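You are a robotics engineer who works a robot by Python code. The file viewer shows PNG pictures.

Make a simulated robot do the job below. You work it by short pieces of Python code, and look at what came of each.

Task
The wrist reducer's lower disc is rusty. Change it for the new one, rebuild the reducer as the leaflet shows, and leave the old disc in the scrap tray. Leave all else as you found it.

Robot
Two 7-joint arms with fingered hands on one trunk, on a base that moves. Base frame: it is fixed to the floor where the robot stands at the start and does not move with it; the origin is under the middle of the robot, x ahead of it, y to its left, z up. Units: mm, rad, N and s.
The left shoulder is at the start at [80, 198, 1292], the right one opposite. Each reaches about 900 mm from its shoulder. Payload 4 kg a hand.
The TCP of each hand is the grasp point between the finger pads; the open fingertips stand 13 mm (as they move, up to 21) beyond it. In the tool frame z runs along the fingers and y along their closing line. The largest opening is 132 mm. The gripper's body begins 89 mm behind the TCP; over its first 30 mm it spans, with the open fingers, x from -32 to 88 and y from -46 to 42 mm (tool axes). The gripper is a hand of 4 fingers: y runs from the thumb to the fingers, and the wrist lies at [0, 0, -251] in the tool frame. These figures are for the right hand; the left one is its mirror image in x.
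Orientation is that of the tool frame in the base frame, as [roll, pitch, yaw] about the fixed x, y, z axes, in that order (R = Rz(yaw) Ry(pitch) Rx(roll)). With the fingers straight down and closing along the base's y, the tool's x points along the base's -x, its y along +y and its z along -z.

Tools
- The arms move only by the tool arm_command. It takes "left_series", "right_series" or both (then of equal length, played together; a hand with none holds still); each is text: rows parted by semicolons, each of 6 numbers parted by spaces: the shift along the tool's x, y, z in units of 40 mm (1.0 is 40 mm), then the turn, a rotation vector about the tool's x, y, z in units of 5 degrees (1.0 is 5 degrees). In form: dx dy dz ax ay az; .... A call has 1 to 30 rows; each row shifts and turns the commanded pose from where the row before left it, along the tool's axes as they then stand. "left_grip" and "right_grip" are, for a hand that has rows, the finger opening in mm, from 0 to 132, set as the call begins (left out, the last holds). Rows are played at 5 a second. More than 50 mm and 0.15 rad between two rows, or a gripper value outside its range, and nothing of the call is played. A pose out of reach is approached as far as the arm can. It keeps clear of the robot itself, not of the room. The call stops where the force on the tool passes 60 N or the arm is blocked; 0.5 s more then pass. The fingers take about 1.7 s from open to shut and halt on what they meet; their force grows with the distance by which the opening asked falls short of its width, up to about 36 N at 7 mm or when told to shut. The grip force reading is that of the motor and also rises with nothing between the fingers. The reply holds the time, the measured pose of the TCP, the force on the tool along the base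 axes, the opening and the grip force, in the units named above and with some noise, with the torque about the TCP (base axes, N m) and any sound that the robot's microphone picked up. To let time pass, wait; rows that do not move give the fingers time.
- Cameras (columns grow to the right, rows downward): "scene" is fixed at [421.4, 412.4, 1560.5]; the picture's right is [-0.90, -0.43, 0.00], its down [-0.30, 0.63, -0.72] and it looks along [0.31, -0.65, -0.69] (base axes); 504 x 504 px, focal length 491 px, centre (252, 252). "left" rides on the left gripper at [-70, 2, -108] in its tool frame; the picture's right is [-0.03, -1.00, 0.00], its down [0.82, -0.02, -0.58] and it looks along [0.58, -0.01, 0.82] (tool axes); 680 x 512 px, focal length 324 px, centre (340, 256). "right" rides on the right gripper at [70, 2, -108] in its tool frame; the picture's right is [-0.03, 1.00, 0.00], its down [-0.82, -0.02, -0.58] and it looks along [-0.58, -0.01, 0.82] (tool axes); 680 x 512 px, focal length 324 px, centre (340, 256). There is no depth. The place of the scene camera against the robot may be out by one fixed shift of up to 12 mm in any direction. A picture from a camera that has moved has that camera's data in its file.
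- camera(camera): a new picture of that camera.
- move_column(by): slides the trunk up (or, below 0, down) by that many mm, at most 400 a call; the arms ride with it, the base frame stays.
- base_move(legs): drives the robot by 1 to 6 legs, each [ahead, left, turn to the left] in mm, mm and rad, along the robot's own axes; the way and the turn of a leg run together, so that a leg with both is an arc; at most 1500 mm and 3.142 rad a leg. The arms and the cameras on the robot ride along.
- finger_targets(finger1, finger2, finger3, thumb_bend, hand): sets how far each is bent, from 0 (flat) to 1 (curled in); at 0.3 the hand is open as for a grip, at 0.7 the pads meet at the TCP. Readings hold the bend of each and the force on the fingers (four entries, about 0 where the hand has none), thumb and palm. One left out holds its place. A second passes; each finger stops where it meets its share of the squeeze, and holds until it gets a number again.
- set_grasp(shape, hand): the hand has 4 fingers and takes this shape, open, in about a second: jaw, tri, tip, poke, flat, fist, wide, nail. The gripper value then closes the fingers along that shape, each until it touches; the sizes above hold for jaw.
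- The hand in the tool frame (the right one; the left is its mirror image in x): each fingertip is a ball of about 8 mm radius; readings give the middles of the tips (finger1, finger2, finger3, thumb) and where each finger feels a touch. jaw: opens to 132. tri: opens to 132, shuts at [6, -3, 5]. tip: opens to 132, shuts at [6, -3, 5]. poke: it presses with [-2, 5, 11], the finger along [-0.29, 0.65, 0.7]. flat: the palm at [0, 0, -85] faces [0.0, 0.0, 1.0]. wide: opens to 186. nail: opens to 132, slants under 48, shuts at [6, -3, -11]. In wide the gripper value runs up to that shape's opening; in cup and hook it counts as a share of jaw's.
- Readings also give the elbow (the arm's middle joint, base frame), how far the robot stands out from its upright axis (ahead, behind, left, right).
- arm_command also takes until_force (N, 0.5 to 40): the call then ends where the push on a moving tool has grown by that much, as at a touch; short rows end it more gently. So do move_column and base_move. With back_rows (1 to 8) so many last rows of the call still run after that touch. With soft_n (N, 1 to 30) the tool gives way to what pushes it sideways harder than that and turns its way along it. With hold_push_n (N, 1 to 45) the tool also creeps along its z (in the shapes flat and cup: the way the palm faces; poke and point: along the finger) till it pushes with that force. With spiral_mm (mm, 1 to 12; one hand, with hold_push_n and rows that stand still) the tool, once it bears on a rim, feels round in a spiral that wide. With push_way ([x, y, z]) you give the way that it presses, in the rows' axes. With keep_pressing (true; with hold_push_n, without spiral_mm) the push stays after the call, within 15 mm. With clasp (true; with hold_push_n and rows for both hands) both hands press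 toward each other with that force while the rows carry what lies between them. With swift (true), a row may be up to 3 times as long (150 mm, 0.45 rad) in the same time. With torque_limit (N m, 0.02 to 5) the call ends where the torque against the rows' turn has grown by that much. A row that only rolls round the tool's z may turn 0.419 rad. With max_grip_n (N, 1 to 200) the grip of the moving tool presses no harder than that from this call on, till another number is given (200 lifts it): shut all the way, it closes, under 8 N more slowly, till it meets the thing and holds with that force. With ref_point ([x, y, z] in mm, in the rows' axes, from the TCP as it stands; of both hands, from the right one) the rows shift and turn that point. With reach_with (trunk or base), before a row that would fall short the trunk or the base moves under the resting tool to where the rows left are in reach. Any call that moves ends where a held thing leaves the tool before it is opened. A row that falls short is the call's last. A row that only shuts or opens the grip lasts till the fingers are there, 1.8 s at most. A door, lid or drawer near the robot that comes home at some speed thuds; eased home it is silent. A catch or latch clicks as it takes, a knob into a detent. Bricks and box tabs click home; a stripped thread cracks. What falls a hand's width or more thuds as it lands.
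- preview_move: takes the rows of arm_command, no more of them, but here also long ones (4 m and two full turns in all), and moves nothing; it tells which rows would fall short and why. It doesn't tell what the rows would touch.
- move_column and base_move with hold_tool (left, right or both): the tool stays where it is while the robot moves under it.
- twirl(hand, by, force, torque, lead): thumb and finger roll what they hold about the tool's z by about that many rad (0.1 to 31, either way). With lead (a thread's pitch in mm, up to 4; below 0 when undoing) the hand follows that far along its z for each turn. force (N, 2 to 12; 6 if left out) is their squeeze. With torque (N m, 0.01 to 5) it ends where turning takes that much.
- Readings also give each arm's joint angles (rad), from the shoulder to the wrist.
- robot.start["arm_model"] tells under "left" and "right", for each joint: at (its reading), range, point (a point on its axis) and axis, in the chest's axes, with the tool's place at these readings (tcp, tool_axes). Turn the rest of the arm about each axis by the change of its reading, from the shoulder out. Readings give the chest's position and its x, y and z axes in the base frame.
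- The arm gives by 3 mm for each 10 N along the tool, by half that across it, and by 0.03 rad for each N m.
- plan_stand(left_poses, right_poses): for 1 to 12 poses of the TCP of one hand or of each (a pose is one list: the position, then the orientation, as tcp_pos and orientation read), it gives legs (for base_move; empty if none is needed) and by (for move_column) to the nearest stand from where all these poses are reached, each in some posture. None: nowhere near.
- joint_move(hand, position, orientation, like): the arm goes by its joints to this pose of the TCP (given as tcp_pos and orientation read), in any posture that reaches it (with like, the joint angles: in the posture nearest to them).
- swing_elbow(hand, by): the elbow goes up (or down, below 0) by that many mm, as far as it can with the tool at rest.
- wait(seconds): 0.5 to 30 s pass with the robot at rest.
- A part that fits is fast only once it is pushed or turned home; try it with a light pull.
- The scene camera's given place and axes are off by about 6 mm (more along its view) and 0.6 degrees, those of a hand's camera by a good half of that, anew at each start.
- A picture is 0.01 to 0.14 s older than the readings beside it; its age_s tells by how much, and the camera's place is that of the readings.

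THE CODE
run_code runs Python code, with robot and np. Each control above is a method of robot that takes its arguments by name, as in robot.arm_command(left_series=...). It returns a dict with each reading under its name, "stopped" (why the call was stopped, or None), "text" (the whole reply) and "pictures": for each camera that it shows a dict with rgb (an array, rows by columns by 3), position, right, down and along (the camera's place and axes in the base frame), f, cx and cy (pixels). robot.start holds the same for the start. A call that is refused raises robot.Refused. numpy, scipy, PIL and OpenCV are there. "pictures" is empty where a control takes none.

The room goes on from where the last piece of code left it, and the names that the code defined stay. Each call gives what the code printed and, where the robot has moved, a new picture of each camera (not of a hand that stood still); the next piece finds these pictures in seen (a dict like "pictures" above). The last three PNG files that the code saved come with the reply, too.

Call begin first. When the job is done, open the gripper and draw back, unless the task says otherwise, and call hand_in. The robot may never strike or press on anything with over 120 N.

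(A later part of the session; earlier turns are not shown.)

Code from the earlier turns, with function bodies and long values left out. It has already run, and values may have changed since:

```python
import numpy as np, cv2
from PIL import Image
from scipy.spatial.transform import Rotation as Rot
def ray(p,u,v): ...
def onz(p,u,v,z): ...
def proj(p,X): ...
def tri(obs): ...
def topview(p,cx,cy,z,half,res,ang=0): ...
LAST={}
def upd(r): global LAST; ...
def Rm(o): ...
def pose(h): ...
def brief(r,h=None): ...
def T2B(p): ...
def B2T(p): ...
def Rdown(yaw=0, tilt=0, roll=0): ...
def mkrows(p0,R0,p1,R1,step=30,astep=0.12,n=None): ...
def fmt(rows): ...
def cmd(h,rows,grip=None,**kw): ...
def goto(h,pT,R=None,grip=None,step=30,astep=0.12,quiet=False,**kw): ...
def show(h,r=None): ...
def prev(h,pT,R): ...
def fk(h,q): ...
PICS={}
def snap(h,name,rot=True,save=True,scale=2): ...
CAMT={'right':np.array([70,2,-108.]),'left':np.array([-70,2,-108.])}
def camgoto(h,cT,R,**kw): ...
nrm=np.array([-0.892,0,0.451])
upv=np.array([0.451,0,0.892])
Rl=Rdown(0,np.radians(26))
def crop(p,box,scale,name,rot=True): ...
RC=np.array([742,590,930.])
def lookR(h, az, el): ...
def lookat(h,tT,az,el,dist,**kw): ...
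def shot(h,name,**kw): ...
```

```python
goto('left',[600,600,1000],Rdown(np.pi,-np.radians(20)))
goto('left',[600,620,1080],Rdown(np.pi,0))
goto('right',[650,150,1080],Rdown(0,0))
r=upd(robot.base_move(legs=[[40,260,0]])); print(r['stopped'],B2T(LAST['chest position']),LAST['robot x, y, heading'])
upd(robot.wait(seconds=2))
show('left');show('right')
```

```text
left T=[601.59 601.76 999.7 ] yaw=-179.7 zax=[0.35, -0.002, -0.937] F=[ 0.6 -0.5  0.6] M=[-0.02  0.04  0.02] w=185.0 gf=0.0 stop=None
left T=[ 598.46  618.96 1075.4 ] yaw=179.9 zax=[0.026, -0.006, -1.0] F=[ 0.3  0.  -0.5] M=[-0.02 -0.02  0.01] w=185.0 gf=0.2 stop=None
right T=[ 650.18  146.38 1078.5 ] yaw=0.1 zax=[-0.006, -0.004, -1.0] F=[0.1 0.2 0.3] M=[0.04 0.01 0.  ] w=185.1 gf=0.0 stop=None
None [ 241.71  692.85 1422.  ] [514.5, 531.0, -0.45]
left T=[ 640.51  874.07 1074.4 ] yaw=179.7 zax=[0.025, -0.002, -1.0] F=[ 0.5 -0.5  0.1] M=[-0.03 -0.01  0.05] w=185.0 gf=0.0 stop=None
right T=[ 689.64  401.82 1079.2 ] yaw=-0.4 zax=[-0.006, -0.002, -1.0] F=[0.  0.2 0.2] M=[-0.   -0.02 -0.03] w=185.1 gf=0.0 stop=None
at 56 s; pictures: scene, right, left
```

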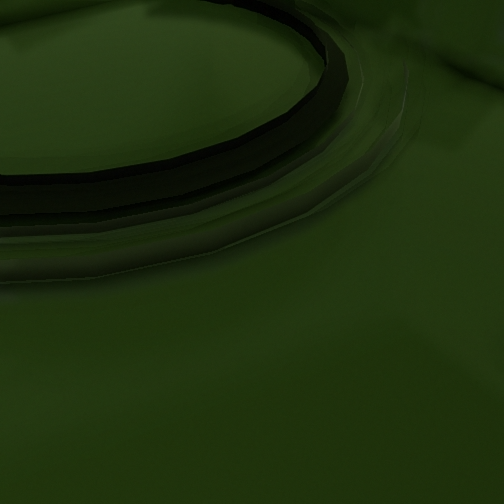

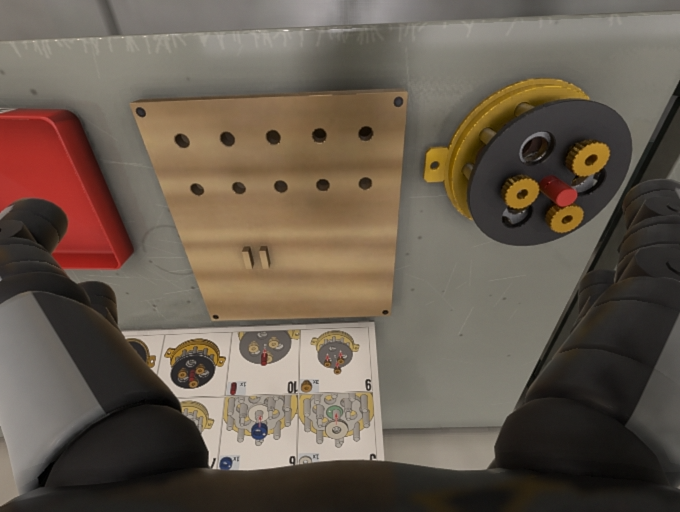

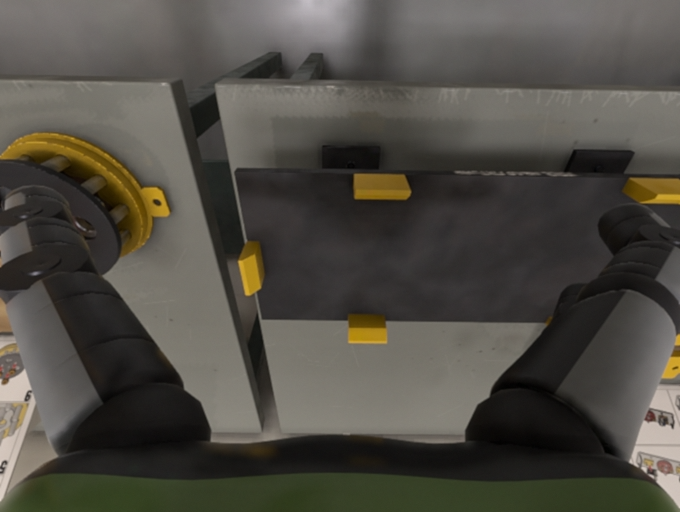

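```python
CAL=[]
tg=[730,370,868]
for i,(az,el,d) in enumerate([(0,55,290),(0,85,260),(45,55,290),(85,60,290),(45,80,280),(-45,55,290),(-90,55,290),(-90,80,270),(-30,40,300),(0,55,240)]):
    t=lookat('right',tg,az,el,d,dry=True)
    if not t.startswith('every'): print(az,el,t[:200]); continue
    lookat('right',tg,az,el,d); CAL.append(shot('right','calR%d'%i)); print(LAST['right_joint angles'])
W=Image.new('RGB',(680*3,512*4))
for i,p in enumerate(CAL): W.paste(Image.fromarray(p['rgb']),(680*(i%3),512*(i//3)))
W.save('a.png')
```

```text
[633.1  368.   997.19]
right T=[632.58 368.77 999.  ] yaw=0.3 zax=[-0.004, 0.003, -1.0] F=[ 0.8 -0.2 -0.9] M=[-0.03  0.01  0.06] w=185.1 gf=0.0 stop=None
[0.387, -0.578, 1.262, 1.25, 2.14, 2.519, 0.171]
[713.29 368.   998.45]
right T=[711.93 364.79 999.2 ] yaw=-0.4 zax=[-0.512, -0.001, -0.859] F=[-0.   0.1  0.2] M=[ 0.   -0.03  0.  ] w=185.1 gf=0.1 stop=None
[0.246, 0.368, 0.977, 0.187, 1.759, 2.798, 0.052]
[662.89 300.06 997.19]
right T=[661.93 301.01 998.  ] yaw=45.5 zax=[0.002, -0.01, -1.0] F=[-0.5  0.4 -0.5] M=[ 0.03  0.01 -0.01] w=185.1 gf=0.0 stop=None
[0.517, -0.421, 1.393, 0.862, 2.286, 2.311, -0.593]
[ 724.56  284.87 1005.14]
right T=[ 722.98  283.33 1004.4 ] yaw=84.9 zax=[-0.01, -0.087, -0.996] F=[-0.1  0.5 -0.4] M=[ 0.02 -0.    0.  ] w=185.1 gf=0.1 stop=None
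[0.436, -0.145, 1.319, 0.623, 2.274, 2.208, -1.155]
[ 709.15  346.32 1016.19]
right T=[ 708.65  346.88 1015.7 ] yaw=45.0 zax=[-0.297, -0.306, -0.904] F=[-0.  -0.7  0.1] M=[0.   0.01 0.02] w=185.1 gf=0.0 stop=None
[0.155, -0.052, 1.3, 0.485, 1.705, 2.581, -0.536]
[660.06 437.11 997.19]
right T=[660.25 437.94 997.5 ] yaw=-45.2 zax=[-0.004, 0.009, -1.0] F=[ 0.5 -0.3 -0.3] M=[0.01 0.   0.01] w=185.1 gf=0.0 stop=None
[0.178, -0.396, 0.969, 1.454, 1.957, 2.751, 0.981]
[728.   466.9  997.19]
right T=[728.17 466.93 997.4 ] yaw=-90.0 zax=[-0.003, 0.002, -1.0] F=[ 0.  -0.1  0.5] M=[ 0.   -0.03 -0.01] w=185.1 gf=0.1 stop=None
[0.075, -0.014, 0.616, 1.456, 1.85, 2.859, 1.765]
[ 728.    399.75 1006.34]
right T=[ 727.69  399.17 1007.9 ] yaw=-90.3 zax=[0.004, 0.432, -0.902] F=[-0.2 -0.3  0. ] M=[0.   0.01 0.02] w=185.1 gf=0.0 stop=None
[0.468, 0.037, 0.803, 1.061, 2.279, 2.882, 1.539]
[612.35 435.62 974.13]
-30 40 right hand would fall short: row 10 (row 10: the arm would meet the robot's body; short by 11.0 mm and 0.105 rad; another posture of the arm reaches the last pose; with reach_with the robot looks for 
[661.78 368.   956.23]
right T=[663.55 367.32 953.7 ] yaw=-0.1 zax=[-0.0, -0.001, -1.0] F=[-0.6 -0.1 -0.4] M=[ 0.02  0.02 -0.02] w=185.1 gf=0.0 stop=None
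[0.361, -0.417, 1.072, 1.183, 2.281, 2.325, 0.346]
at 81 s; pictures: scene, right
```

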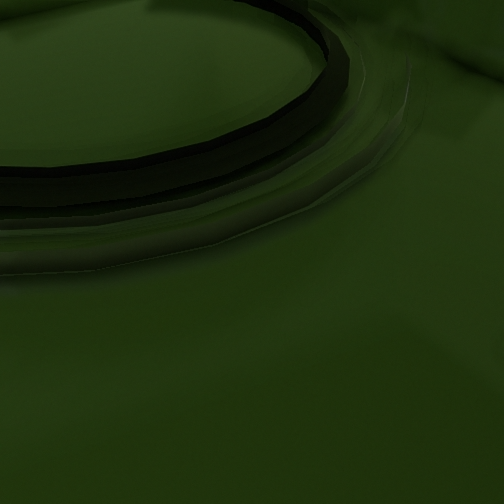

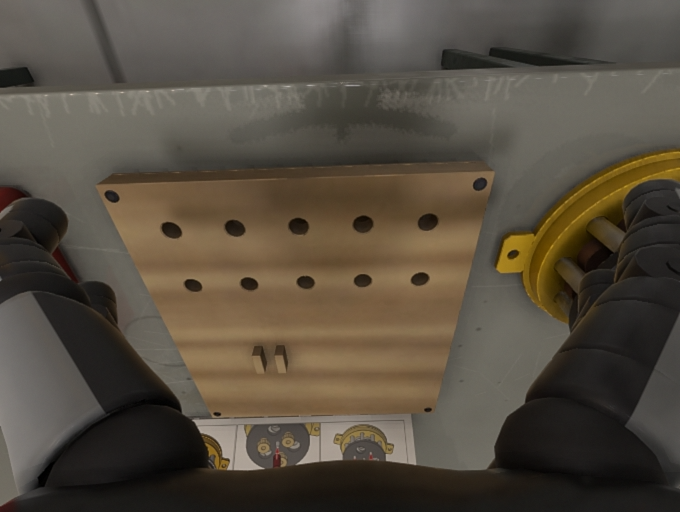

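```python
from scipy.optimize import least_squares
from scipy import ndimage as ndi
p=CAL[-1]
uv0=[(171,229),(235,228),(298,226),(363,224),(428,222),(193,285),(249,284),(306,282),(363,280),(420,279),(112,196),(480,184),(217,413),(428,409)]
P0=np.array([onz(p,u,v,866) for u,v in uv0]);print(B2T(P0))
def blob(p,X,rad):
    u,v=proj(p,X)[0]; dist=(X-p['position'])@p['along']; rp=rad*p['f']/dist
    R=int(rp*1.5+6)
    if not(R<u<680-R and R<v<512-R): return None
    g=p['rgb'][...,0].astype(float)
    for it in range(2):
        x0,y0=int(u)-R,int(v)-R
        if x0<0 or y0<0: return None
        w=g[y0:y0+2*R+1,x0:x0+2*R+1]
        bg=np.percentile(w,65);lo=np.percentile(w,2)
        if bg<90 or bg-lo<30: return None
        m=w<bg-0.42*(bg-lo)
        lab,n=ndi.label(m)
        if n==0: return None
        cs=np.array(ndi.center_of_mass(m,lab,range(1,n+1)));sz=ndi.sum(m,lab,range(1,n+1))
        k=np.argmin(np.hypot(cs[:,0]-R,cs[:,1]-R)+100*(sz<6))
        mk=ndi.binary_fill_holes(lab==k+1)
        if mk[0].any() or mk[-1].any() or mk[:,0].any() or mk[:,-1].any(): return None
        if mk.sum()>np.pi*rp*rp*2.0: return None
        core=ndi.binary_erosion(mk)
        inner=np.median(w[mk])
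        wt=np.clip((bg-w)/(bg-inner),0,1)*ndi.binary_dilation(mk); wt[core]=1
        cy,cx=ndi.center_of_mass(wt);u,v=x0+cx+0.5,y0+cy+0.5
    return u,v
def gather(C,P0):
    obs=[]
    for i,p in enumerate(C):
        for j,X in enumerate(P0):
            b=blob(p,X,6.5 if j<10 else 4.5)
            if b: obs.append((i,j,*b))
    return obs
obs=gather(CAL,P0);print(len(obs))
def fixcam(p,x):
    Rc=np.array([p['right'],p['down'],p['along']]).T
    Rn=Rc@Rot.from_rotvec(x[3:6]).as_matrix()
    q=dict(p);q['position']=p['position']+Rc@x[:3];q['right'],q['down'],q['along']=Rn.T
    if len(x)>6: q['f']=p['f']*(1+x[6])
    return q
def ba(C,obs,P0,nf=6):
    def res(z):
        P=z[nf:].reshape(-1,3);Q=[fixcam(p,z[:nf]) for p in C]
        return np.concatenate([proj(Q[i],P[j])[0]-[u,v] for i,j,u,v in obs]+[(P-P0).ravel()*0.001])
    s=least_squares(res,np.r_[np.zeros(nf),P0.ravel()],loss='soft_l1',f_scale=0.5,x_scale='jac')
    e=s.fun[:2*len(obs)].reshape(-1,2)
    print('x',s.x[:3],np.degrees(s.x[3:6]),s.x[6:nf]*100,'rms',np.sqrt((e**2).mean()))
    for i in range(len(C)):
        k=[n for n,o in enumerate(obs) if o[0]==i]; print(i,len(k),e[k].mean(0),e[k].std(0))
    return s.x[:nf],s.x[nf:].reshape(-1,3)
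xR,PB=ba(CAL,obs,P0);print(B2T(PB))
xR7,PB7=ba(CAL,obs,P0,7)
```

```text
[[705.91 248.36 866.  ]
 [706.18 293.45 866.  ]
 [705.63 337.65 866.  ]
 [705.12 382.82 866.  ]
 [704.61 427.55 866.  ]
 [757.23 249.03 866.  ]
 [757.22 293.64 866.  ]
 [756.22 338.85 866.  ]
 [755.22 383.57 866.  ]
 [755.24 427.94 866.  ]
 [680.12 217.75 866.  ]
 [677.64 457.13 866.  ]
 [945.45 221.77 866.  ]
 [941.86 458.44 866.  ]]
120
x [-6.15 -0.71 -2.83] [-0.59  1.02 -0.87] [] rms 0.7438394213037075
0 14 [0.69 0.82] [0.19 0.31]
1 12 [0.79 2.06] [0.24 0.22]
2 13 [-0.4  -0.53] [0.17 0.16]
3 14 [-0.08 -0.2 ] [0.24 0.24]
4 12 [ 0.26 -0.31] [0.23 0.21]
5 14 [0.25 0.71] [0.14 0.28]
6 14 [-0.3   0.41] [0.38 0.17]
7 13 [-0.73 -0.59] [0.71 0.23]
8 14 [-0.25 -0.73] [0.18 0.18]
[[708.66 246.13 868.54]
 [707.33 290.74 868.28]
 [705.92 335.46 868.15]
 [704.56 380.33 868.05]
 [703.1  425.17 868.01]
 [759.59 247.68 868.67]
 [758.23 292.28 868.59]
 [757.06 336.96 868.26]
 [755.59 381.83 868.31]
 [754.21 426.65 868.24]
 [682.36 215.91 869.27]
 [675.2  453.84 869.08]
 [950.03 224.39 869.7 ]
 [943.03 461.89 869.99]]
x [-6.02 -1.94 -4.39] [-0.81  0.99 -0.78] [1.56] rms 0.748263780252426
0 14 [0.62 0.71] [0.28 0.26]
1 12 [0.84 2.21] [0.26 0.22]
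2 13 [-0.38 -0.58] [0.17 0.23]
3 14 [-0.05 -0.22] [0.21 0.35]
4 12 [ 0.24 -0.35] [0.31 0.25]
5 14 [0.23 0.63] [0.17 0.3 ]
6 14 [-0.27  0.35] [0.23 0.31]
7 13 [-0.69 -0.54] [0.69 0.2 ]
8 14 [-0.3  -0.58] [0.23 0.24]
at 81 s; pictures: none, as the robot has not moved
```

```python
QS=[[0.387, -0.578, 1.262, 1.25, 2.14, 2.519, 0.171],[0.246, 0.368, 0.977, 0.187, 1.759, 2.798, 0.052],[0.517, -0.421, 1.393, 0.862, 2.286, 2.311, -0.593],[0.436, -0.145, 1.319, 0.623, 2.274, 2.208, -1.155],[0.155, -0.052, 1.3, 0.485, 1.705, 2.581, -0.536],[0.178, -0.396, 0.969, 1.454, 1.957, 2.751, 0.981],[0.075, -0.014, 0.616, 1.456, 1.85, 2.859, 1.765],[0.468, 0.037, 0.803, 1.061, 2.279, 2.882, 1.539],[0.361, -0.417, 1.072, 1.183, 2.281, 2.325, 0.346]]
CA=np.array(LAST['chest axes']).T
for p,q in zip(CAL,QS):
    p['q']=q;p['h']='right';p['CA']=CA
    t,R,_=fk('right',q)
    tp,Rp=p['tcp']
    print(tp-CA@t, np.degrees(Rot.from_matrix(Rp@(CA@R).T).as_rotvec()), Rp.T@(p['position']-tp))
def snap(h,name,rot=True,save=False,scale=2):
    r=upd(robot.camera(camera=h)); p=r['pictures'][h]
    if h!='scene':
        p['tcp']=pose(h);p['q']=LAST[h+'_joint angles'];p['h']=h;p['CA']=np.array(LAST['chest axes']).T;p['tips']=LAST[h+'_fingertips'];p['chest']=LAST['chest position']
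    PICS[name]=p
    return p
def jfix(p,dq):
    t0,R0,_=fk(p['h'],p['q']);t1,R1,_=fk(p['h'],np.array(p['q'])+dq)
    A=p['CA'];dR=A@R1@R0.T@A.T;dt=A@(t1-t0);tp=p['tcp'][0]
    q=dict(p);q['position']=tp+dt+dR@(p['position']-tp)
    for k in('right','down','along'): q[k]=dR@p[k]
    return q
def ba2(C,obs,P0):
    def res(z):
        P=z[13:].reshape(-1,3);Q=[fixcam(jfix(p,z[6:13]),z[:6]) for p in C]
        return np.concatenate([proj(Q[i],P[j])[0]-[u,v] for i,j,u,v in obs]+[(P-P0).ravel()*0.001,z[6:13]/0.005,z[:3]/3,z[3:6]/0.006])
    s=least_squares(res,np.r_[np.zeros(13),P0.ravel()],loss='linear',x_scale='jac')
    e=s.fun[:2*len(obs)].reshape(-1,2)
    print('x',s.x[:3],np.degrees(s.x[3:6]),'dq mrad',s.x[6:13]*1000,'rms',np.sqrt((e**2).mean()))
    for i in range(len(C)):
        k=[n for n,o in enumerate(obs) if o[0]==i]; print(i,len(k),e[k].mean(0),e[k].std(0))
    return s.x[:13],s.x[13:].reshape(-1,3)
x2,PB2=ba2(CAL,obs,P0);print(B2T(PB2))
```

```text
[ 517.97  528.01 1421.4 ] [ 0.06 -0.06  0.03] [  70.59   -0.09 -108.02]
[ 519.9   526.37 1421.8 ] [ 0.18  0.04 -0.16] [  71.43    0.91 -107.29]
[ 517.14  527.48 1421.33] [ 0.13 -0.01  0.17] [  69.19    1.99 -108.67]
[ 517.27  526.17 1420.3 ] [-0.03 -0.07 -0.15] [  69.69    0.52 -107.93]
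[ 517.29  526.81 1416.09] [ 0.06  0.15 -0.  ] [  69.09    1.09 -107.72]
[ 517.03  526.81 1423.01] [0.06 0.18 0.03] [  71.32    1.77 -107.76]
[ 518.01  527.23 1423.29] [ 0.03  0.03 -0.04] [  69.99    2.15 -107.27]
[ 517.61  527.45 1423.22] [0.1  0.16 0.11] [  68.83    2.41 -107.54]
[ 518.69  526.75 1423.55] [ 0.13 -0.08  0.  ] [  69.98    3.06 -108.4 ]
x [-3.49 -0.73 -1.44] [-0.53  0.46 -0.06] dq mrad [ 0.16 -2.68  0.07  9.08 -5.27  3.84 -4.38] rms 0.6137089483739777
0 14 [0.86 0.56] [0.15 0.22]
1 12 [0.73 0.92] [0.18 0.04]
2 13 [-0.47 -0.33] [0.1  0.15]
3 14 [-0.32  0.04] [0.23 0.21]
4 12 [ 0.59 -0.73] [0.17 0.18]
5 14 [0.35 0.39] [0.22 0.24]
6 14 [-0.08  0.49] [0.21 0.14]
7 13 [-0.64 -0.4 ] [0.22 0.27]
8 14 [-0.79 -0.83] [0.34 0.13]
[[707.26 245.66 869.64]
 [706.64 290.22 869.29]
 [706.01 334.85 869.03]
 [705.35 379.63 868.81]
 [704.67 424.36 868.61]
 [758.09 246.43 870.08]
 [757.45 290.96 869.9 ]
 [756.98 335.54 869.47]
 [756.26 380.28 869.36]
 [755.64 424.98 869.13]
 [680.55 215.91 870.35]
 [677.33 453.46 869.28]
 [947.14 220.21 872.49]
 [944.55 456.98 871.55]]
at 81 s; pictures: none, as the robot has not moved
```

```python
for p in CAL:
    tp,Rp=p['tcp'];Rc=np.array([p['right'],p['down'],p['along']]).T
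    print(np.degrees(Rot.from_matrix(Rp.T@Rc).as_euler('xyz')))
Rm0=Rot.from_matrix([p['tcp'][1].T@np.array([p['right'],p['down'],p['along']]).T for p in CAL]).mean().as_matrix()
def viatcp(p,Rmount,tm):
    tp,Rp=p['tcp'];q=dict(p);q['position']=tp+Rp@tm;q['right'],q['down'],q['along']=(Rp@Rmount).T;return q
CALt=[viatcp(p,Rm0,np.array([70,1.5,-108.])) for p in CAL]
xt,PBt=ba(CALt,obs,P0);print(B2T(PBt))
xt2,PBt2=ba2(CALt,obs,P0);print(B2T(PBt2))
```

```text
[-35.17   0.06  91.4 ]
[-35.26  -0.18  91.36]
[-35.31  -0.07  91.57]
[-35.25  -0.02  91.28]
[-35.38   0.    91.48]
[-35.28   0.04  91.56]
[-35.24  -0.07  91.4 ]
[-35.17   0.05  91.54]
[-35.21  -0.16  91.33]
x [-1.4  -0.79 -4.64] [-0.58  0.03  0.66] [] rms 0.4635660022182821
0 14 [-0.55 -0.08] [0.39 0.21]
1 12 [-0.67 -0.5 ] [0.18 0.11]
2 13 [-0.11  0.76] [0.17 0.19]
3 14 [-0.02 -0.12] [0.24 0.21]
4 12 [0.28 0.77] [0.17 0.15]
5 14 [ 0.24 -0.14] [0.35 0.09]
6 14 [0.23 0.3 ] [0.16 0.17]
7 13 [ 0.04 -0.04] [0.19 0.38]
8 14 [ 0.22 -0.64] [0.16 0.35]
[[704.33 245.87 868.83]
 [704.38 290.8  868.7 ]
 [704.39 335.8  868.66]
 [704.38 380.89 868.64]
 [704.41 425.97 868.78]
 [755.64 245.78 868.87]
 [755.67 290.75 868.9 ]
 [755.83 335.74 868.64]
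 [755.75 380.9  868.84]
 [755.76 425.95 868.8 ]
 [676.93 216.33 869.62]
 [677.34 455.57 869.79]
 [946.27 216.09 870.28]
 [946.78 455.41 870.01]]
x [-2.14 -0.19 -1.81] [-0.52  0.18  0.25] dq mrad [-0.47 -0.01  0.23 -2.15  0.51 -1.44  0.79] rms 0.4569199889508454
0 14 [-0.58 -0.02] [0.31 0.15]
1 12 [-0.64 -0.5 ] [0.15 0.1 ]
2 13 [-0.16  0.76] [0.13 0.17]
3 14 [ 0.07 -0.22] [0.23 0.18]
4 12 [0.28 0.66] [0.24 0.14]
5 14 [ 0.28 -0.07] [0.28 0.21]
6 14 [0.24 0.28] [0.14 0.19]
7 13 [ 0.15 -0.06] [0.19 0.33]
8 14 [ 0.3 -0.7] [0.32 0.24]
[[705.25 247.23 868.98]
 [704.93 291.63 868.82]
 [704.58 336.08 868.78]
 [704.21 380.63 868.8 ]
 [703.83 425.1  868.8 ]
 [755.98 247.57 868.88]
 [755.62 291.99 868.9 ]
 [755.4  336.44 868.7 ]
 [754.94 381.01 868.83]
 [754.59 425.48 868.83]
 [678.46 217.85 869.88]
 [676.88 454.12 869.85]
 [945.02 219.57 869.72]
 [943.17 456.17 869.75]]
at 81 s; pictures: none, as the robot has not moved
```

```python
for i,(pT,yaw,tl) in enumerate([([700,335,905],0,0),([720,350,905],40,0),([730,335,905],85,0),([730,320,930],60,-20),([730,335,905],-45,0),([730,335,905],-90,0),([740,350,920],-75,20),([740,335,915],0,20),([720,335,915],0,-20)]):
    R=Rdown(np.radians(yaw),np.radians(tl))
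    t=prev('right',pT,R)
    if not t.startswith('every'): print(pT,yaw,t[:200]); continue
    goto('right',pT,R); CAL.append(shot('right','calRb%d'%i))
goto('right',[720,400,1020],Rdown(0,0))
CALt=[viatcp(p,Rm0,np.array([70,1.5,-108.])) for p in CAL]
obs=gather([fixcam(p,xt) for p in CALt],PBt);print(len(obs))
xt,PBt=ba(CALt,obs,PBt);print(B2T(PBt))
```

```text
right T=[700.45 333.3  905.6 ] yaw=-0.1 zax=[-0.003, 0.001, -1.0] F=[0.3 0.3 0.3] M=[0.02 0.02 0.02] w=185.1 gf=0.1 stop=None
right T=[719.9  349.75 905.6 ] yaw=40.5 zax=[-0.003, -0.001, -1.0] F=[-0.2  0.6  0.8] M=[-0.02  0.02 -0.01] w=185.1 gf=0.0 stop=None
right T=[730.43 335.36 904.9 ] yaw=85.1 zax=[-0.001, -0.001, -1.0] F=[-0.5  0.1 -0.5] M=[-0.01  0.02  0.  ] w=185.1 gf=0.1 stop=None
right T=[729.44 319.86 929.4 ] yaw=59.7 zax=[-0.169, -0.302, -0.938] F=[0.5 0.4 0.9] M=[-0.01 -0.05 -0.03] w=185.1 gf=0.0 stop=None
right T=[730.45 336.26 905.2 ] yaw=-44.9 zax=[-0.001, 0.002, -1.0] F=[ 0.1 -0.4  0.8] M=[ 0.02  0.01 -0.03] w=185.1 gf=0.0 stop=None
right T=[730.42 333.04 903.4 ] yaw=-90.5 zax=[-0.004, 0.001, -1.0] F=[ 0.2  0.3 -0.1] M=[-0.02  0.    0.02] w=185.1 gf=0.0 stop=None
right T=[738.31 351.01 921.1 ] yaw=-75.1 zax=[0.1, -0.329, -0.939] F=[-0.   0.1 -0.8] M=[0.01 0.04 0.02] w=185.1 gf=0.1 stop=None
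right T=[740.34 336.6  915.1 ] yaw=0.1 zax=[0.34, -0.007, -0.94] F=[-0.6  0.4 -0.7] M=[-0.06 -0.07  0.01] w=185.1 gf=0.2 stop=None
right T=[720.41 333.63 915.3 ] yaw=0.3 zax=[-0.342, 0.003, -0.94] F=[ 0.4 -0.1 -0.2] M=[0.04 0.01 0.02] w=185.1 gf=0.0 stop=None
right T=[ 720.63  399.61 1018.5 ] yaw=-0.0 zax=[0.001, -0.009, -1.0] F=[0.  0.  0.3] M=[0.01 0.04 0.02] w=185.1 gf=0.1 stop=None
218
x [-2.03  1.07  2.14] [-0.31  0.22  0.07] [] rms 0.8117565599625368
0 14 [-0.67 -0.05] [0.2 0.1]
1 12 [-0.8  -0.87] [0.17 0.17]
2 13 [-0.41  0.83] [0.13 0.18]
3 14 [-0.4  -0.23] [0.37 0.14]
4 12 [-0.01  0.52] [0.22 0.22]
5 14 [ 0.26 -0.01] [0.2  0.28]
6 14 [0.38 0.32] [0.13 0.16]
7 13 [ 0.16 -0.34] [0.21 0.25]
8 14 [ 0.25 -0.88] [0.4  0.35]
9 14 [-0.28  0.21] [0.43 0.23]
10 11 [ 1.8  -0.41] [0.79 0.57]
11 9 [ 0.77 -0.79] [0.5  0.49]
12 11 [0.43 0.67] [0.31 0.3 ]
13 11 [-0.81 -0.21] [0.37 0.32]
14 9 [-0.97 -0.59] [0.87 1.27]
15 10 [ 0.98 -0.02] [0.33 0.29]
16 11 [-2.01  0.26] [0.58 0.44]
17 12 [1.61 0.34] [0.13 0.17]
[[706.58 248.87 869.25]
 [706.16 292.53 869.02]
 [705.6  336.47 869.27]
 [705.07 380.33 869.51]
 [704.71 424.1  869.44]
 [756.55 249.15 869.29]
 [756.08 293.07 869.29]
 [755.62 336.93 869.37]
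 [755.09 380.8  869.43]
 [754.72 424.79 869.46]
 [680.12 219.68 870.1 ]
 [678.   452.64 870.46]
 [943.58 221.99 869.81]
 [940.89 455.37 870.16]]
at 106 s; pictures: scene, right
```

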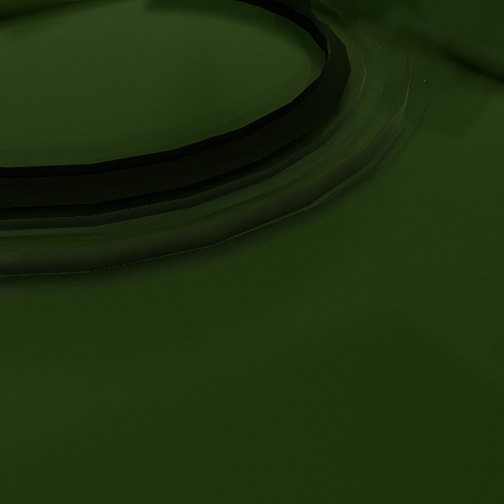

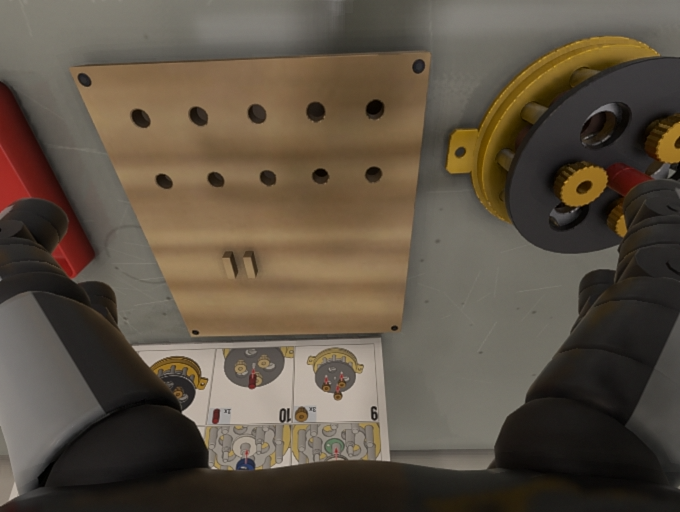

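```python
import io,contextlib
def mix(p,a,Rmount,tm):
    q=viatcp(p,Rmount,tm)
    A=np.array([q['right'],q['down'],q['along']]).T;B=np.array([p['right'],p['down'],p['along']]).T
    Rn=Rot.from_matrix([A,B]).mean(weights=[1-a+1e-9,a+1e-9]).as_matrix()
    q['position']=(1-a)*q['position']+a*p['position'];q['right'],q['down'],q['along']=Rn.T;return q
tm0=np.array([70,1.5,-108.])
for a in(0,0.3,0.5,0.7,1):
    C=[mix(p,a,Rm0,tm0) for p in CAL]
    for f in (ba,ba2):
        b=io.StringIO()
        with contextlib.redirect_stdout(b): x,P=f(C,obs,PBt)
        PT=B2T(P)
        print(a,b.getvalue().split('\n')[0],'pitch',(PT[4,1]-PT[0,1])/4,'z',PT[:10,2].mean())
```

```text
0 x [-2.03  1.07  2.14] [-0.31  0.22  0.07] [] rms 0.8117566548600806 pitch 43.80683206744394 z 869.3322953272431
0 x [-1.87  0.22  2.91] [-0.41  0.15 -0.  ] dq mrad [-1.31  5.98 -1.35 -0.73 -3.59  2.15 -1.57] rms 0.7610480542651575 pitch 43.83811559683545 z 870.0980721269494
0.3 x [-2.26  1.12  1.57] [-0.3   0.25  0.15] [] rms 0.6533052473067544 pitch 43.94106583258911 z 869.1225895268602
0.3 x [-2.05  0.54  2.33] [-0.35  0.17  0.09] dq mrad [-1.91  4.49 -0.22 -0.28 -3.6   2.34 -1.74] rms 0.6056846338883096 pitch 43.943025472683836 z 870.0852499050337
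0.5 x [-2.4   1.34  1.17] [-0.26  0.27  0.17] [] rms 0.6297490666503042 pitch 44.009405695271596 z 869.1406312385352
0.5 x [-2.17  0.75  1.91] [-0.3   0.19  0.15] dq mrad [-2.3   3.56  0.5   0.03 -3.62  2.49 -1.84] rms 0.5885833133213524 pitch 44.021766433029875 z 870.0647447138363
0.7 x [-2.51  1.62  0.82] [-0.21  0.3   0.19] [] rms 0.6833040331985971 pitch 44.07143285228909 z 869.1383329298696
0.7 x [-2.29  0.94  1.48] [-0.26  0.21  0.21] dq mrad [-2.68  2.68  1.18  0.35 -3.64  2.65 -1.94] rms 0.6494398502167502 pitch 44.10746250665439 z 870.0347174359167
1 x [-2.74  1.84  0.2 ] [-0.13  0.34  0.22] [] rms 0.8779801000937155 pitch 44.273802499339 z 868.652736487304
1 x [-2.47  1.23  0.8 ] [-0.2   0.24  0.3 ] dq mrad [-3.25  1.45  2.15  0.84 -3.69  2.94 -2.09] rms 0.8437699459627948 pitch 44.24882080075043 z 869.9720245208989
at 106 s; pictures: none, as the robot has not moved
```

```python
C=[mix(p,0.5,Rm0,tm0) for p in CAL]
with contextlib.redirect_stdout(io.StringIO()): XR,PB=ba(C,obs,PBt)
HOLES=B2T(PB)
def cal(p):
    # calibrated camera, expressed in the TABLE frame
    if p.get('h')=='right': q=fixcam(mix(p,0.5,Rm0,tm0),XR)
    elif p.get('h')=='left' and 'XL' in globals(): q=fixcam(mix(p,0.5,RmL,tmL),XL)
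    else: q=dict(p)
    q=dict(q)
    for k in('position','right','down','along'): q[k]=B2T(q[k])
    return q
def cshot(h,name):
    shot(h,name); CP[name]=cal(PICS[name]); return CP[name]
CP={}
goto('left',[600,950,1100],Rdown(np.pi,0))
RC=np.array([742,592,925.])
for nm,az,el,d in [('A_top',0,88,200),('A_0',0,50,200),('A_60',60,45,210),('A_m60',-60,45,210)]:
    t=lookat('right',RC,az,el,d,dry=True)
    if not t.startswith('every'): print(az,el,t[:300]); continue
    lookat('right',RC,az,el,d); cshot('right',nm)
def zoom(p,cT,half,scale=4,name=None,over=None,gain=1.0):
    u,v=proj(p,cT)[0];u=int(u);v=int(v)
    x0,y0=max(u-half,0),max(v-half,0);x1,y1=min(u+half,p['rgb'].shape[1]),min(v+half,p['rgb'].shape[0])
    a=p['rgb'][y0:y1,x0:x1]
    if gain!=1: a=(255*(a/255.)**(1/gain)).astype(np.uint8)
    im=cv2.resize(a,None,fx=scale,fy=scale,interpolation=cv2.INTER_CUBIC)
    for X,col in (over or []):
        uv=(proj(p,X)-[x0,y0])*scale
        for a_,b_ in uv: cv2.circle(im,(int(a_),int(b_)),1,col,-1)
    for g in range((x0//20+1)*20,x1,20):
        cv2.line(im,((g-x0)*scale,0),((g-x0)*scale,8),(0,255,255),1);cv2.putText(im,str(g),((g-x0)*scale-14,22),0,0.45,(0,255,255),1)
    for g in range((y0//20+1)*20,y1,20):
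        cv2.line(im,(0,(g-y0)*scale),(8,(g-y0)*scale),(0,255,255),1);cv2.putText(im,str(g),(10,(g-y0)*scale+5),0,0.45,(0,255,255),1)
    if name: Image.fromarray(im).save(name+'.png')
    return im
def circ(c,r,n=72):
    t=np.arange(n)*2*np.pi/n;return np.array(c,float)+r*np.stack([np.cos(t),np.sin(t),0*t],-1)
for n,k in zip('abc',['A_top','A_0','A_60']): zoom(CP[k],[742,592,910],150,4,n)
```

```text
left T=[ 615.56  918.37 1088.3 ] yaw=179.7 zax=[0.011, -0.005, -1.0] F=[-0.2 -0.4 -0.6] M=[-0.03 -0.01 -0.01] w=185.0 gf=0.0 stop=None
[734.23 590.   996.18]
right T=[735.31 590.77 997.8 ] yaw=0.3 zax=[-0.55, 0.007, -0.835] F=[ 1.2 -0.2  0.4] M=[-0.02  0.01  0.  ] w=185.1 gf=0.1 stop=None
[692.06 590.   976.31]
right T=[691.97 591.03 976.9 ] yaw=0.1 zax=[0.083, -0.004, -0.997] F=[ 0.7  0.3 -0.3] M=[-0.02 -0.01  0.  ] w=185.1 gf=0.0 stop=None
[713.08 537.92 978.83]
right T=[711.9  537.19 979.5 ] yaw=60.3 zax=[0.08, 0.15, -0.985] F=[ 0.7  0.2 -0.8] M=[ 0.04 -0.03  0.01] w=185.1 gf=0.2 stop=None
[709.62 644.08 978.83]
right T=[709.38 646.31 977.6 ] yaw=-59.9 zax=[0.082, -0.155, -0.985] F=[-0.7 -0.8 -0.7] M=[-0.01 -0.05  0.01] w=185.1 gf=0.2 stop=None
at 120 s; pictures: scene, right, left, a.png, b.png, c.png
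```

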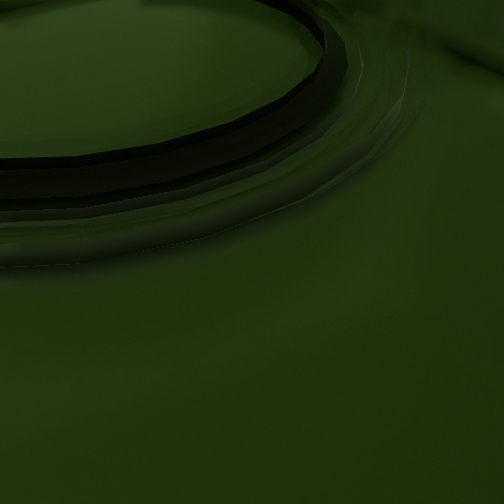

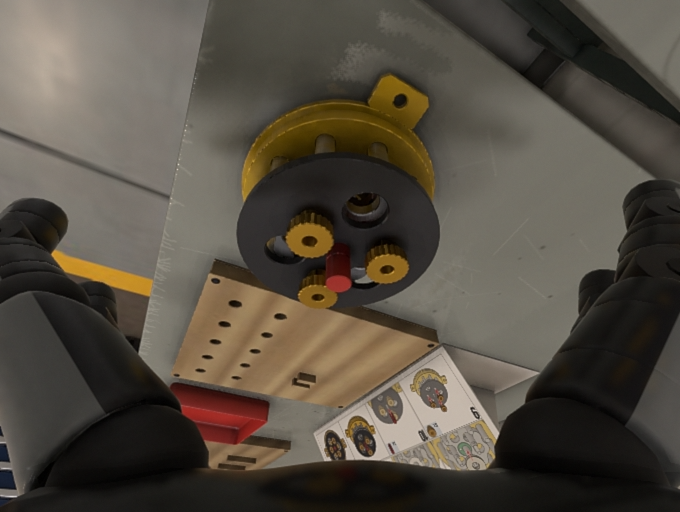

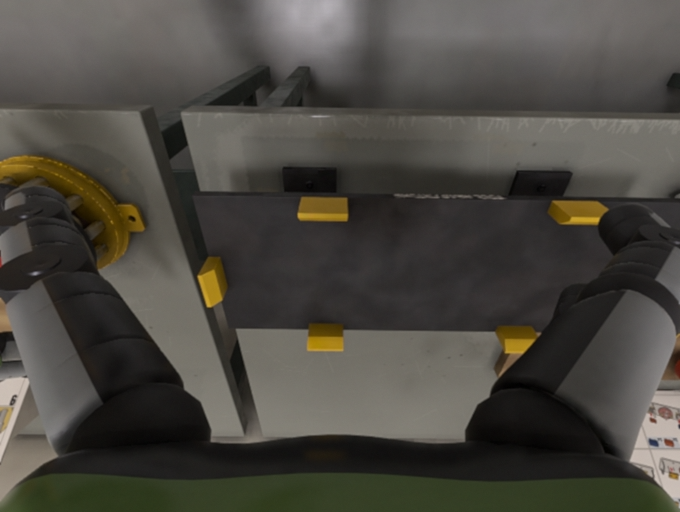

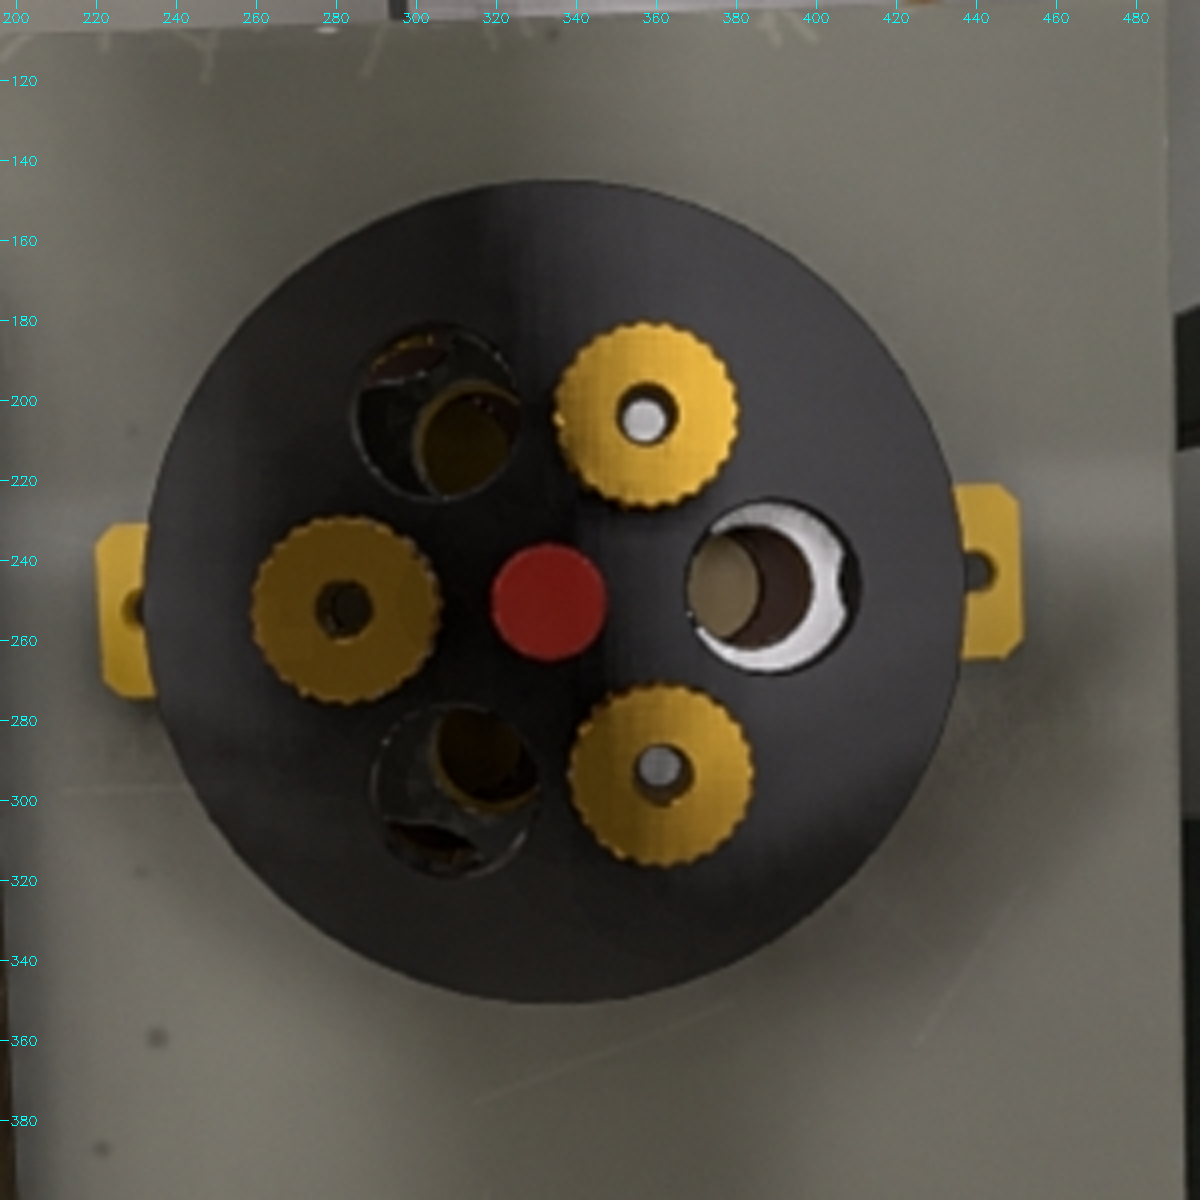

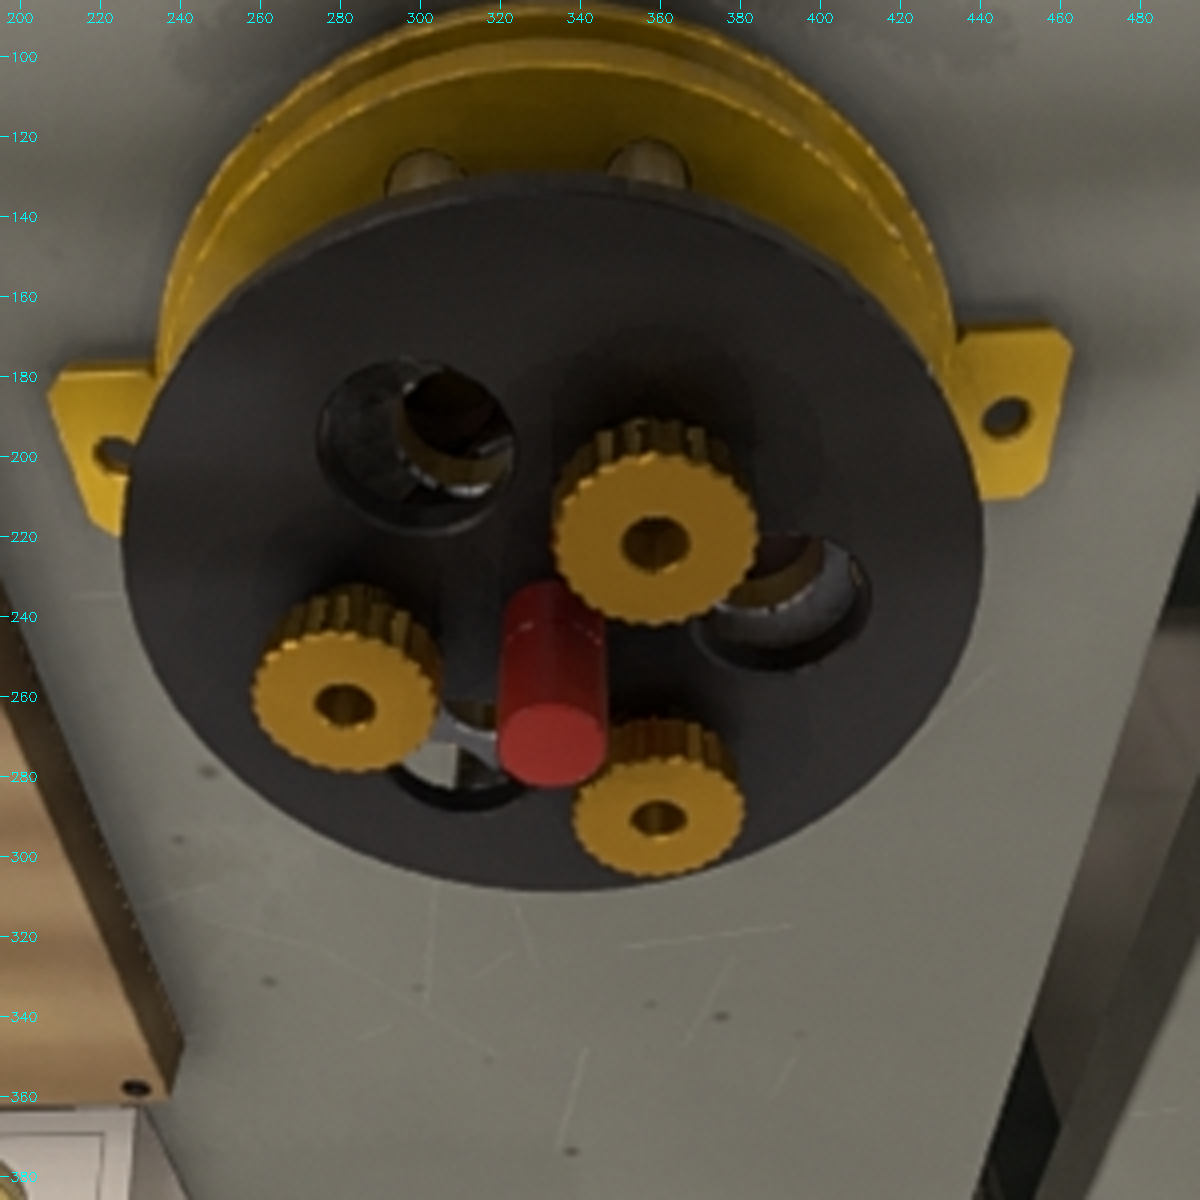

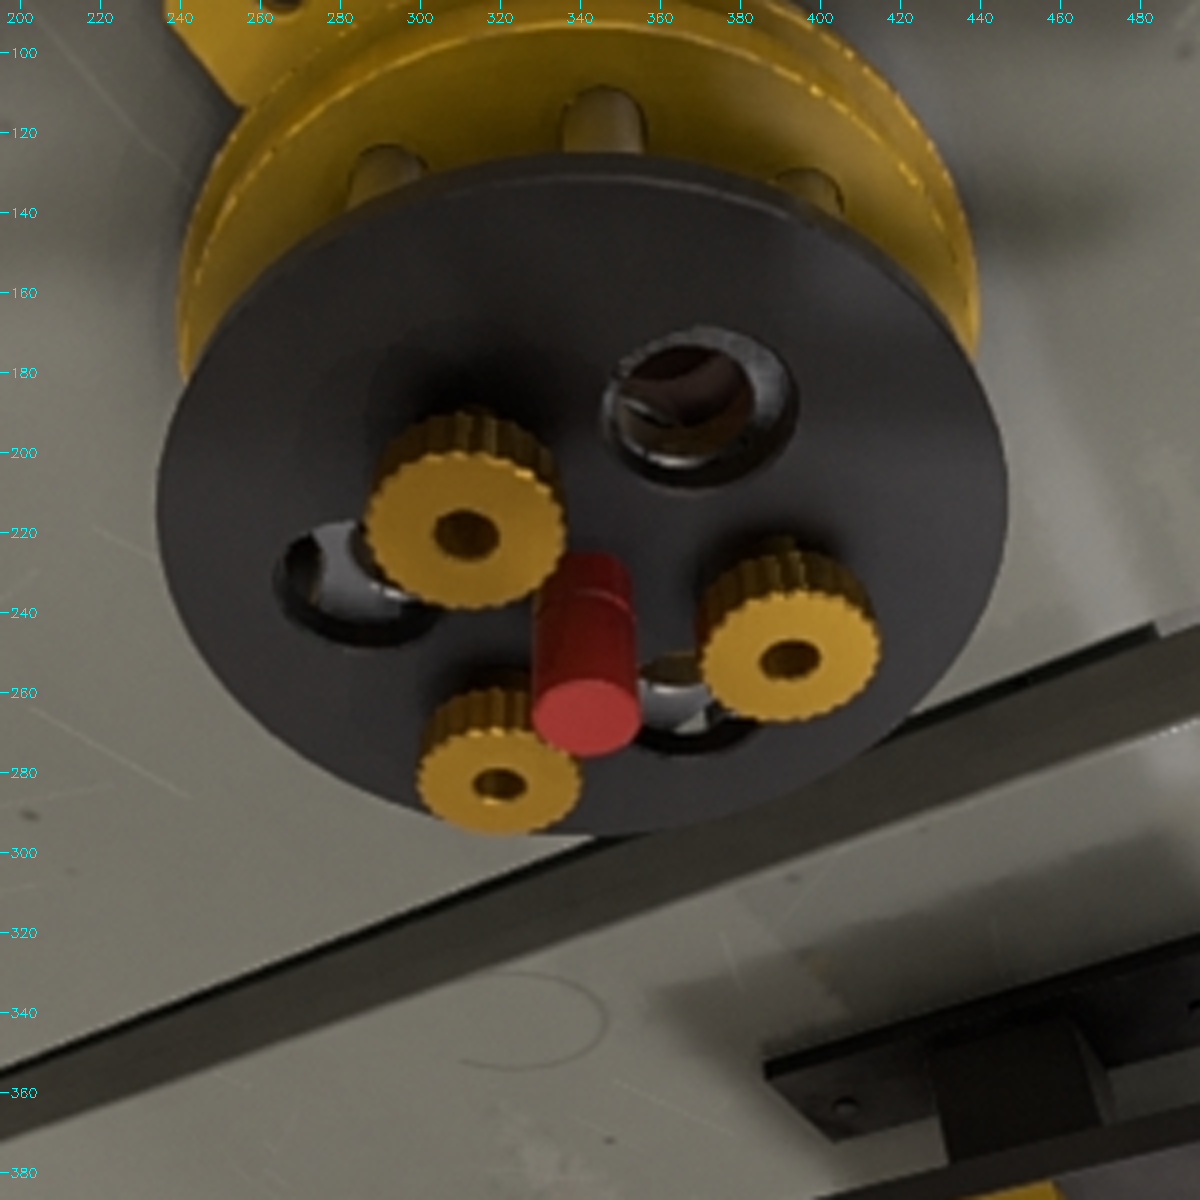

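```python
V=[CP[k] for k in['A_top','A_0','A_60','A_m60']]
F={'red':[(333.25,250.5),(333,272.25),(341.75,266.5),(339,283)],'nR':[(282.25,252.25),(281.25,262.5),(311.75,220.75),(317,297)],'nN':[(357.75,203.5),(359,222.25),(392.5,251.75),(310,241)],'nF':[(361.5,293.75),(359.5,290.75),(320,283.25),(387,268)]}
for k,v in F.items():
    X,e=tri([(p,*uv) for p,uv in zip(V,v)]);print(k,X,np.round(e,1).tolist())
def edges(p,X,Nn,win=3.0,thr=4,mask=None):
    # X points on model curve, Nn outward normals (3D); returns index, edge pixel, image normal
    if 'sm' not in p: p['sm']=[cv2.GaussianBlur(p['rgb'][...,c].astype(np.float32),(0,0),0.6) for c in range(3)]
    uv=proj(p,X);tg=proj(p,X+np.cross([0,0,1.],Nn)*0.1)-uv;tg/=np.linalg.norm(tg,axis=1)[:,None]
    n=np.stack([tg[:,1],-tg[:,0]],-1)
    s=np.arange(-win,win+0.01,0.25)
    g=0
    for c in range(3):
        acc=0
        for t in(-0.7,0,0.7):
            P=uv[:,None,:]+s[None,:,None]*n[:,None,:]+t*tg[:,None,:]-0.5
            f=lambda Q:ndi.map_coordinates(p['sm'][c],[Q[...,1],Q[...,0]],order=1,mode='nearest')
            acc=acc+f(P+0.5*n[:,None,:])-f(P-0.5*n[:,None,:])
        g=g+(acc/3)**2
    g=np.sqrt(g/3);k=g.argmax(1);ok=(k>0)&(k<len(s)-1)&(g.max(1)>thr)
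    ok&=(uv[:,0]>3)&(uv[:,0]<677)&(uv[:,1]>3)&(uv[:,1]<470)
    if mask is not None: ok&=mask
    i=np.where(ok)[0];k=k[i]
    a,b,c=g[i,k-1],g[i,k],g[i,k+1];d=0.5*(a-c)/(a-2*b+c-1e-9)
    return i,uv[i]+(s[k]+0.25*d)[:,None]*n[i],n[i]
def fitmodel(views,model,x0,free=None,wins=(4,2.5,1.5),thr=4,verbose=True,maskf=None):
    # model(x)-> (points, normals)
    x=np.array(x0,float);free=list(range(len(x))) if free is None else free
    for win in wins:
        X,Nn=model(x);E=[edges(p,X,Nn,win,thr,maskf(p,X,Nn) if maskf else None) for p in views]
        def res(z):
            y=x.copy();y[free]=z;X,_=model(y)
            return np.concatenate([((proj(p,X[i])-e)*n).sum(1) for p,(i,e,n) in zip(views,E) if len(i)])
        s=least_squares(res,x[free],loss='cauchy',f_scale=0.5);x[free]=s.x
    if verbose: print('fit',x,'n',[len(e[0]) for e in E],'of',len(X),'med|r| %.2f'%np.median(abs(s.fun)))
    return x
def mcirc(x,n=90):
    X=circ(x[:3],x[3],n);return X,(X-x[:3])/x[3]
def farside(p,X,Nn): return ((X-p['position'])[:,:2]*Nn[:,:2]).sum(1)>0
xr,_=tri([(p,*uv) for p,uv in zip(V,F['red'])])
red=fitmodel(V,mcirc,[*xr,7.5])
NUT={}
for k in['nR','nN','nF']:
    X,_=tri([(p,*uv) for p,uv in zip(V,F[k])]);NUT[k]=fitmodel(V,mcirc,[*X,13.5]);fitmodel(V,mcirc,[*X,4],wins=(2,1.5))
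cov=fitmodel(V,mcirc,[xr[0],xr[1],915,66],wins=(8,4,2,1.5),maskf=farside)
```

```text
red [741.16 584.2  943.49] [[0.8, 0.5], [0.0, -1.1], [-0.3, 0.0], [-0.2, 0.9]]
nR [741.43 553.09 933.44] [[0.1, -0.0], [-0.1, -1.5], [0.0, 0.3], [0.7, 0.9]]
nN [713.81 599.08 933.39] [[0.5, 0.4], [-0.1, -1.5], [-0.4, 0.4], [-0.1, 0.8]]
nF [767.7  600.38 932.82] [[0.8, 0.2], [0.2, -1.3], [-0.2, -0.3], [0.3, 1.5]]
fit [740.95 584.02 943.8    8.09] n [90, 72, 88, 89] of 90 med|r| 0.32
fit [741.57 553.01 933.07  13.85] n [89, 70, 89, 84] of 90 med|r| 0.33
fit [741.5  553.   933.4    4.39] n [90, 68, 90, 90] of 90 med|r| 0.32
fit [713.68 599.03 933.32  13.5 ] n [89, 71, 89, 89] of 90 med|r| 0.43
fit [713.5  599.21 933.39   4.37] n [77, 53, 90, 90] of 90 med|r| 0.20
fit [767.76 600.14 933.08  13.55] n [85, 82, 88, 88] of 90 med|r| 0.41
fit [767.64 600.33 933.24   4.39] n [85, 89, 90, 90] of 90 med|r| 0.39
fit [740.81 584.06 913.43  67.89] n [89, 60, 54, 46] of 90 med|r| 0.23
at 120 s; pictures: none, as the robot has not moved
```

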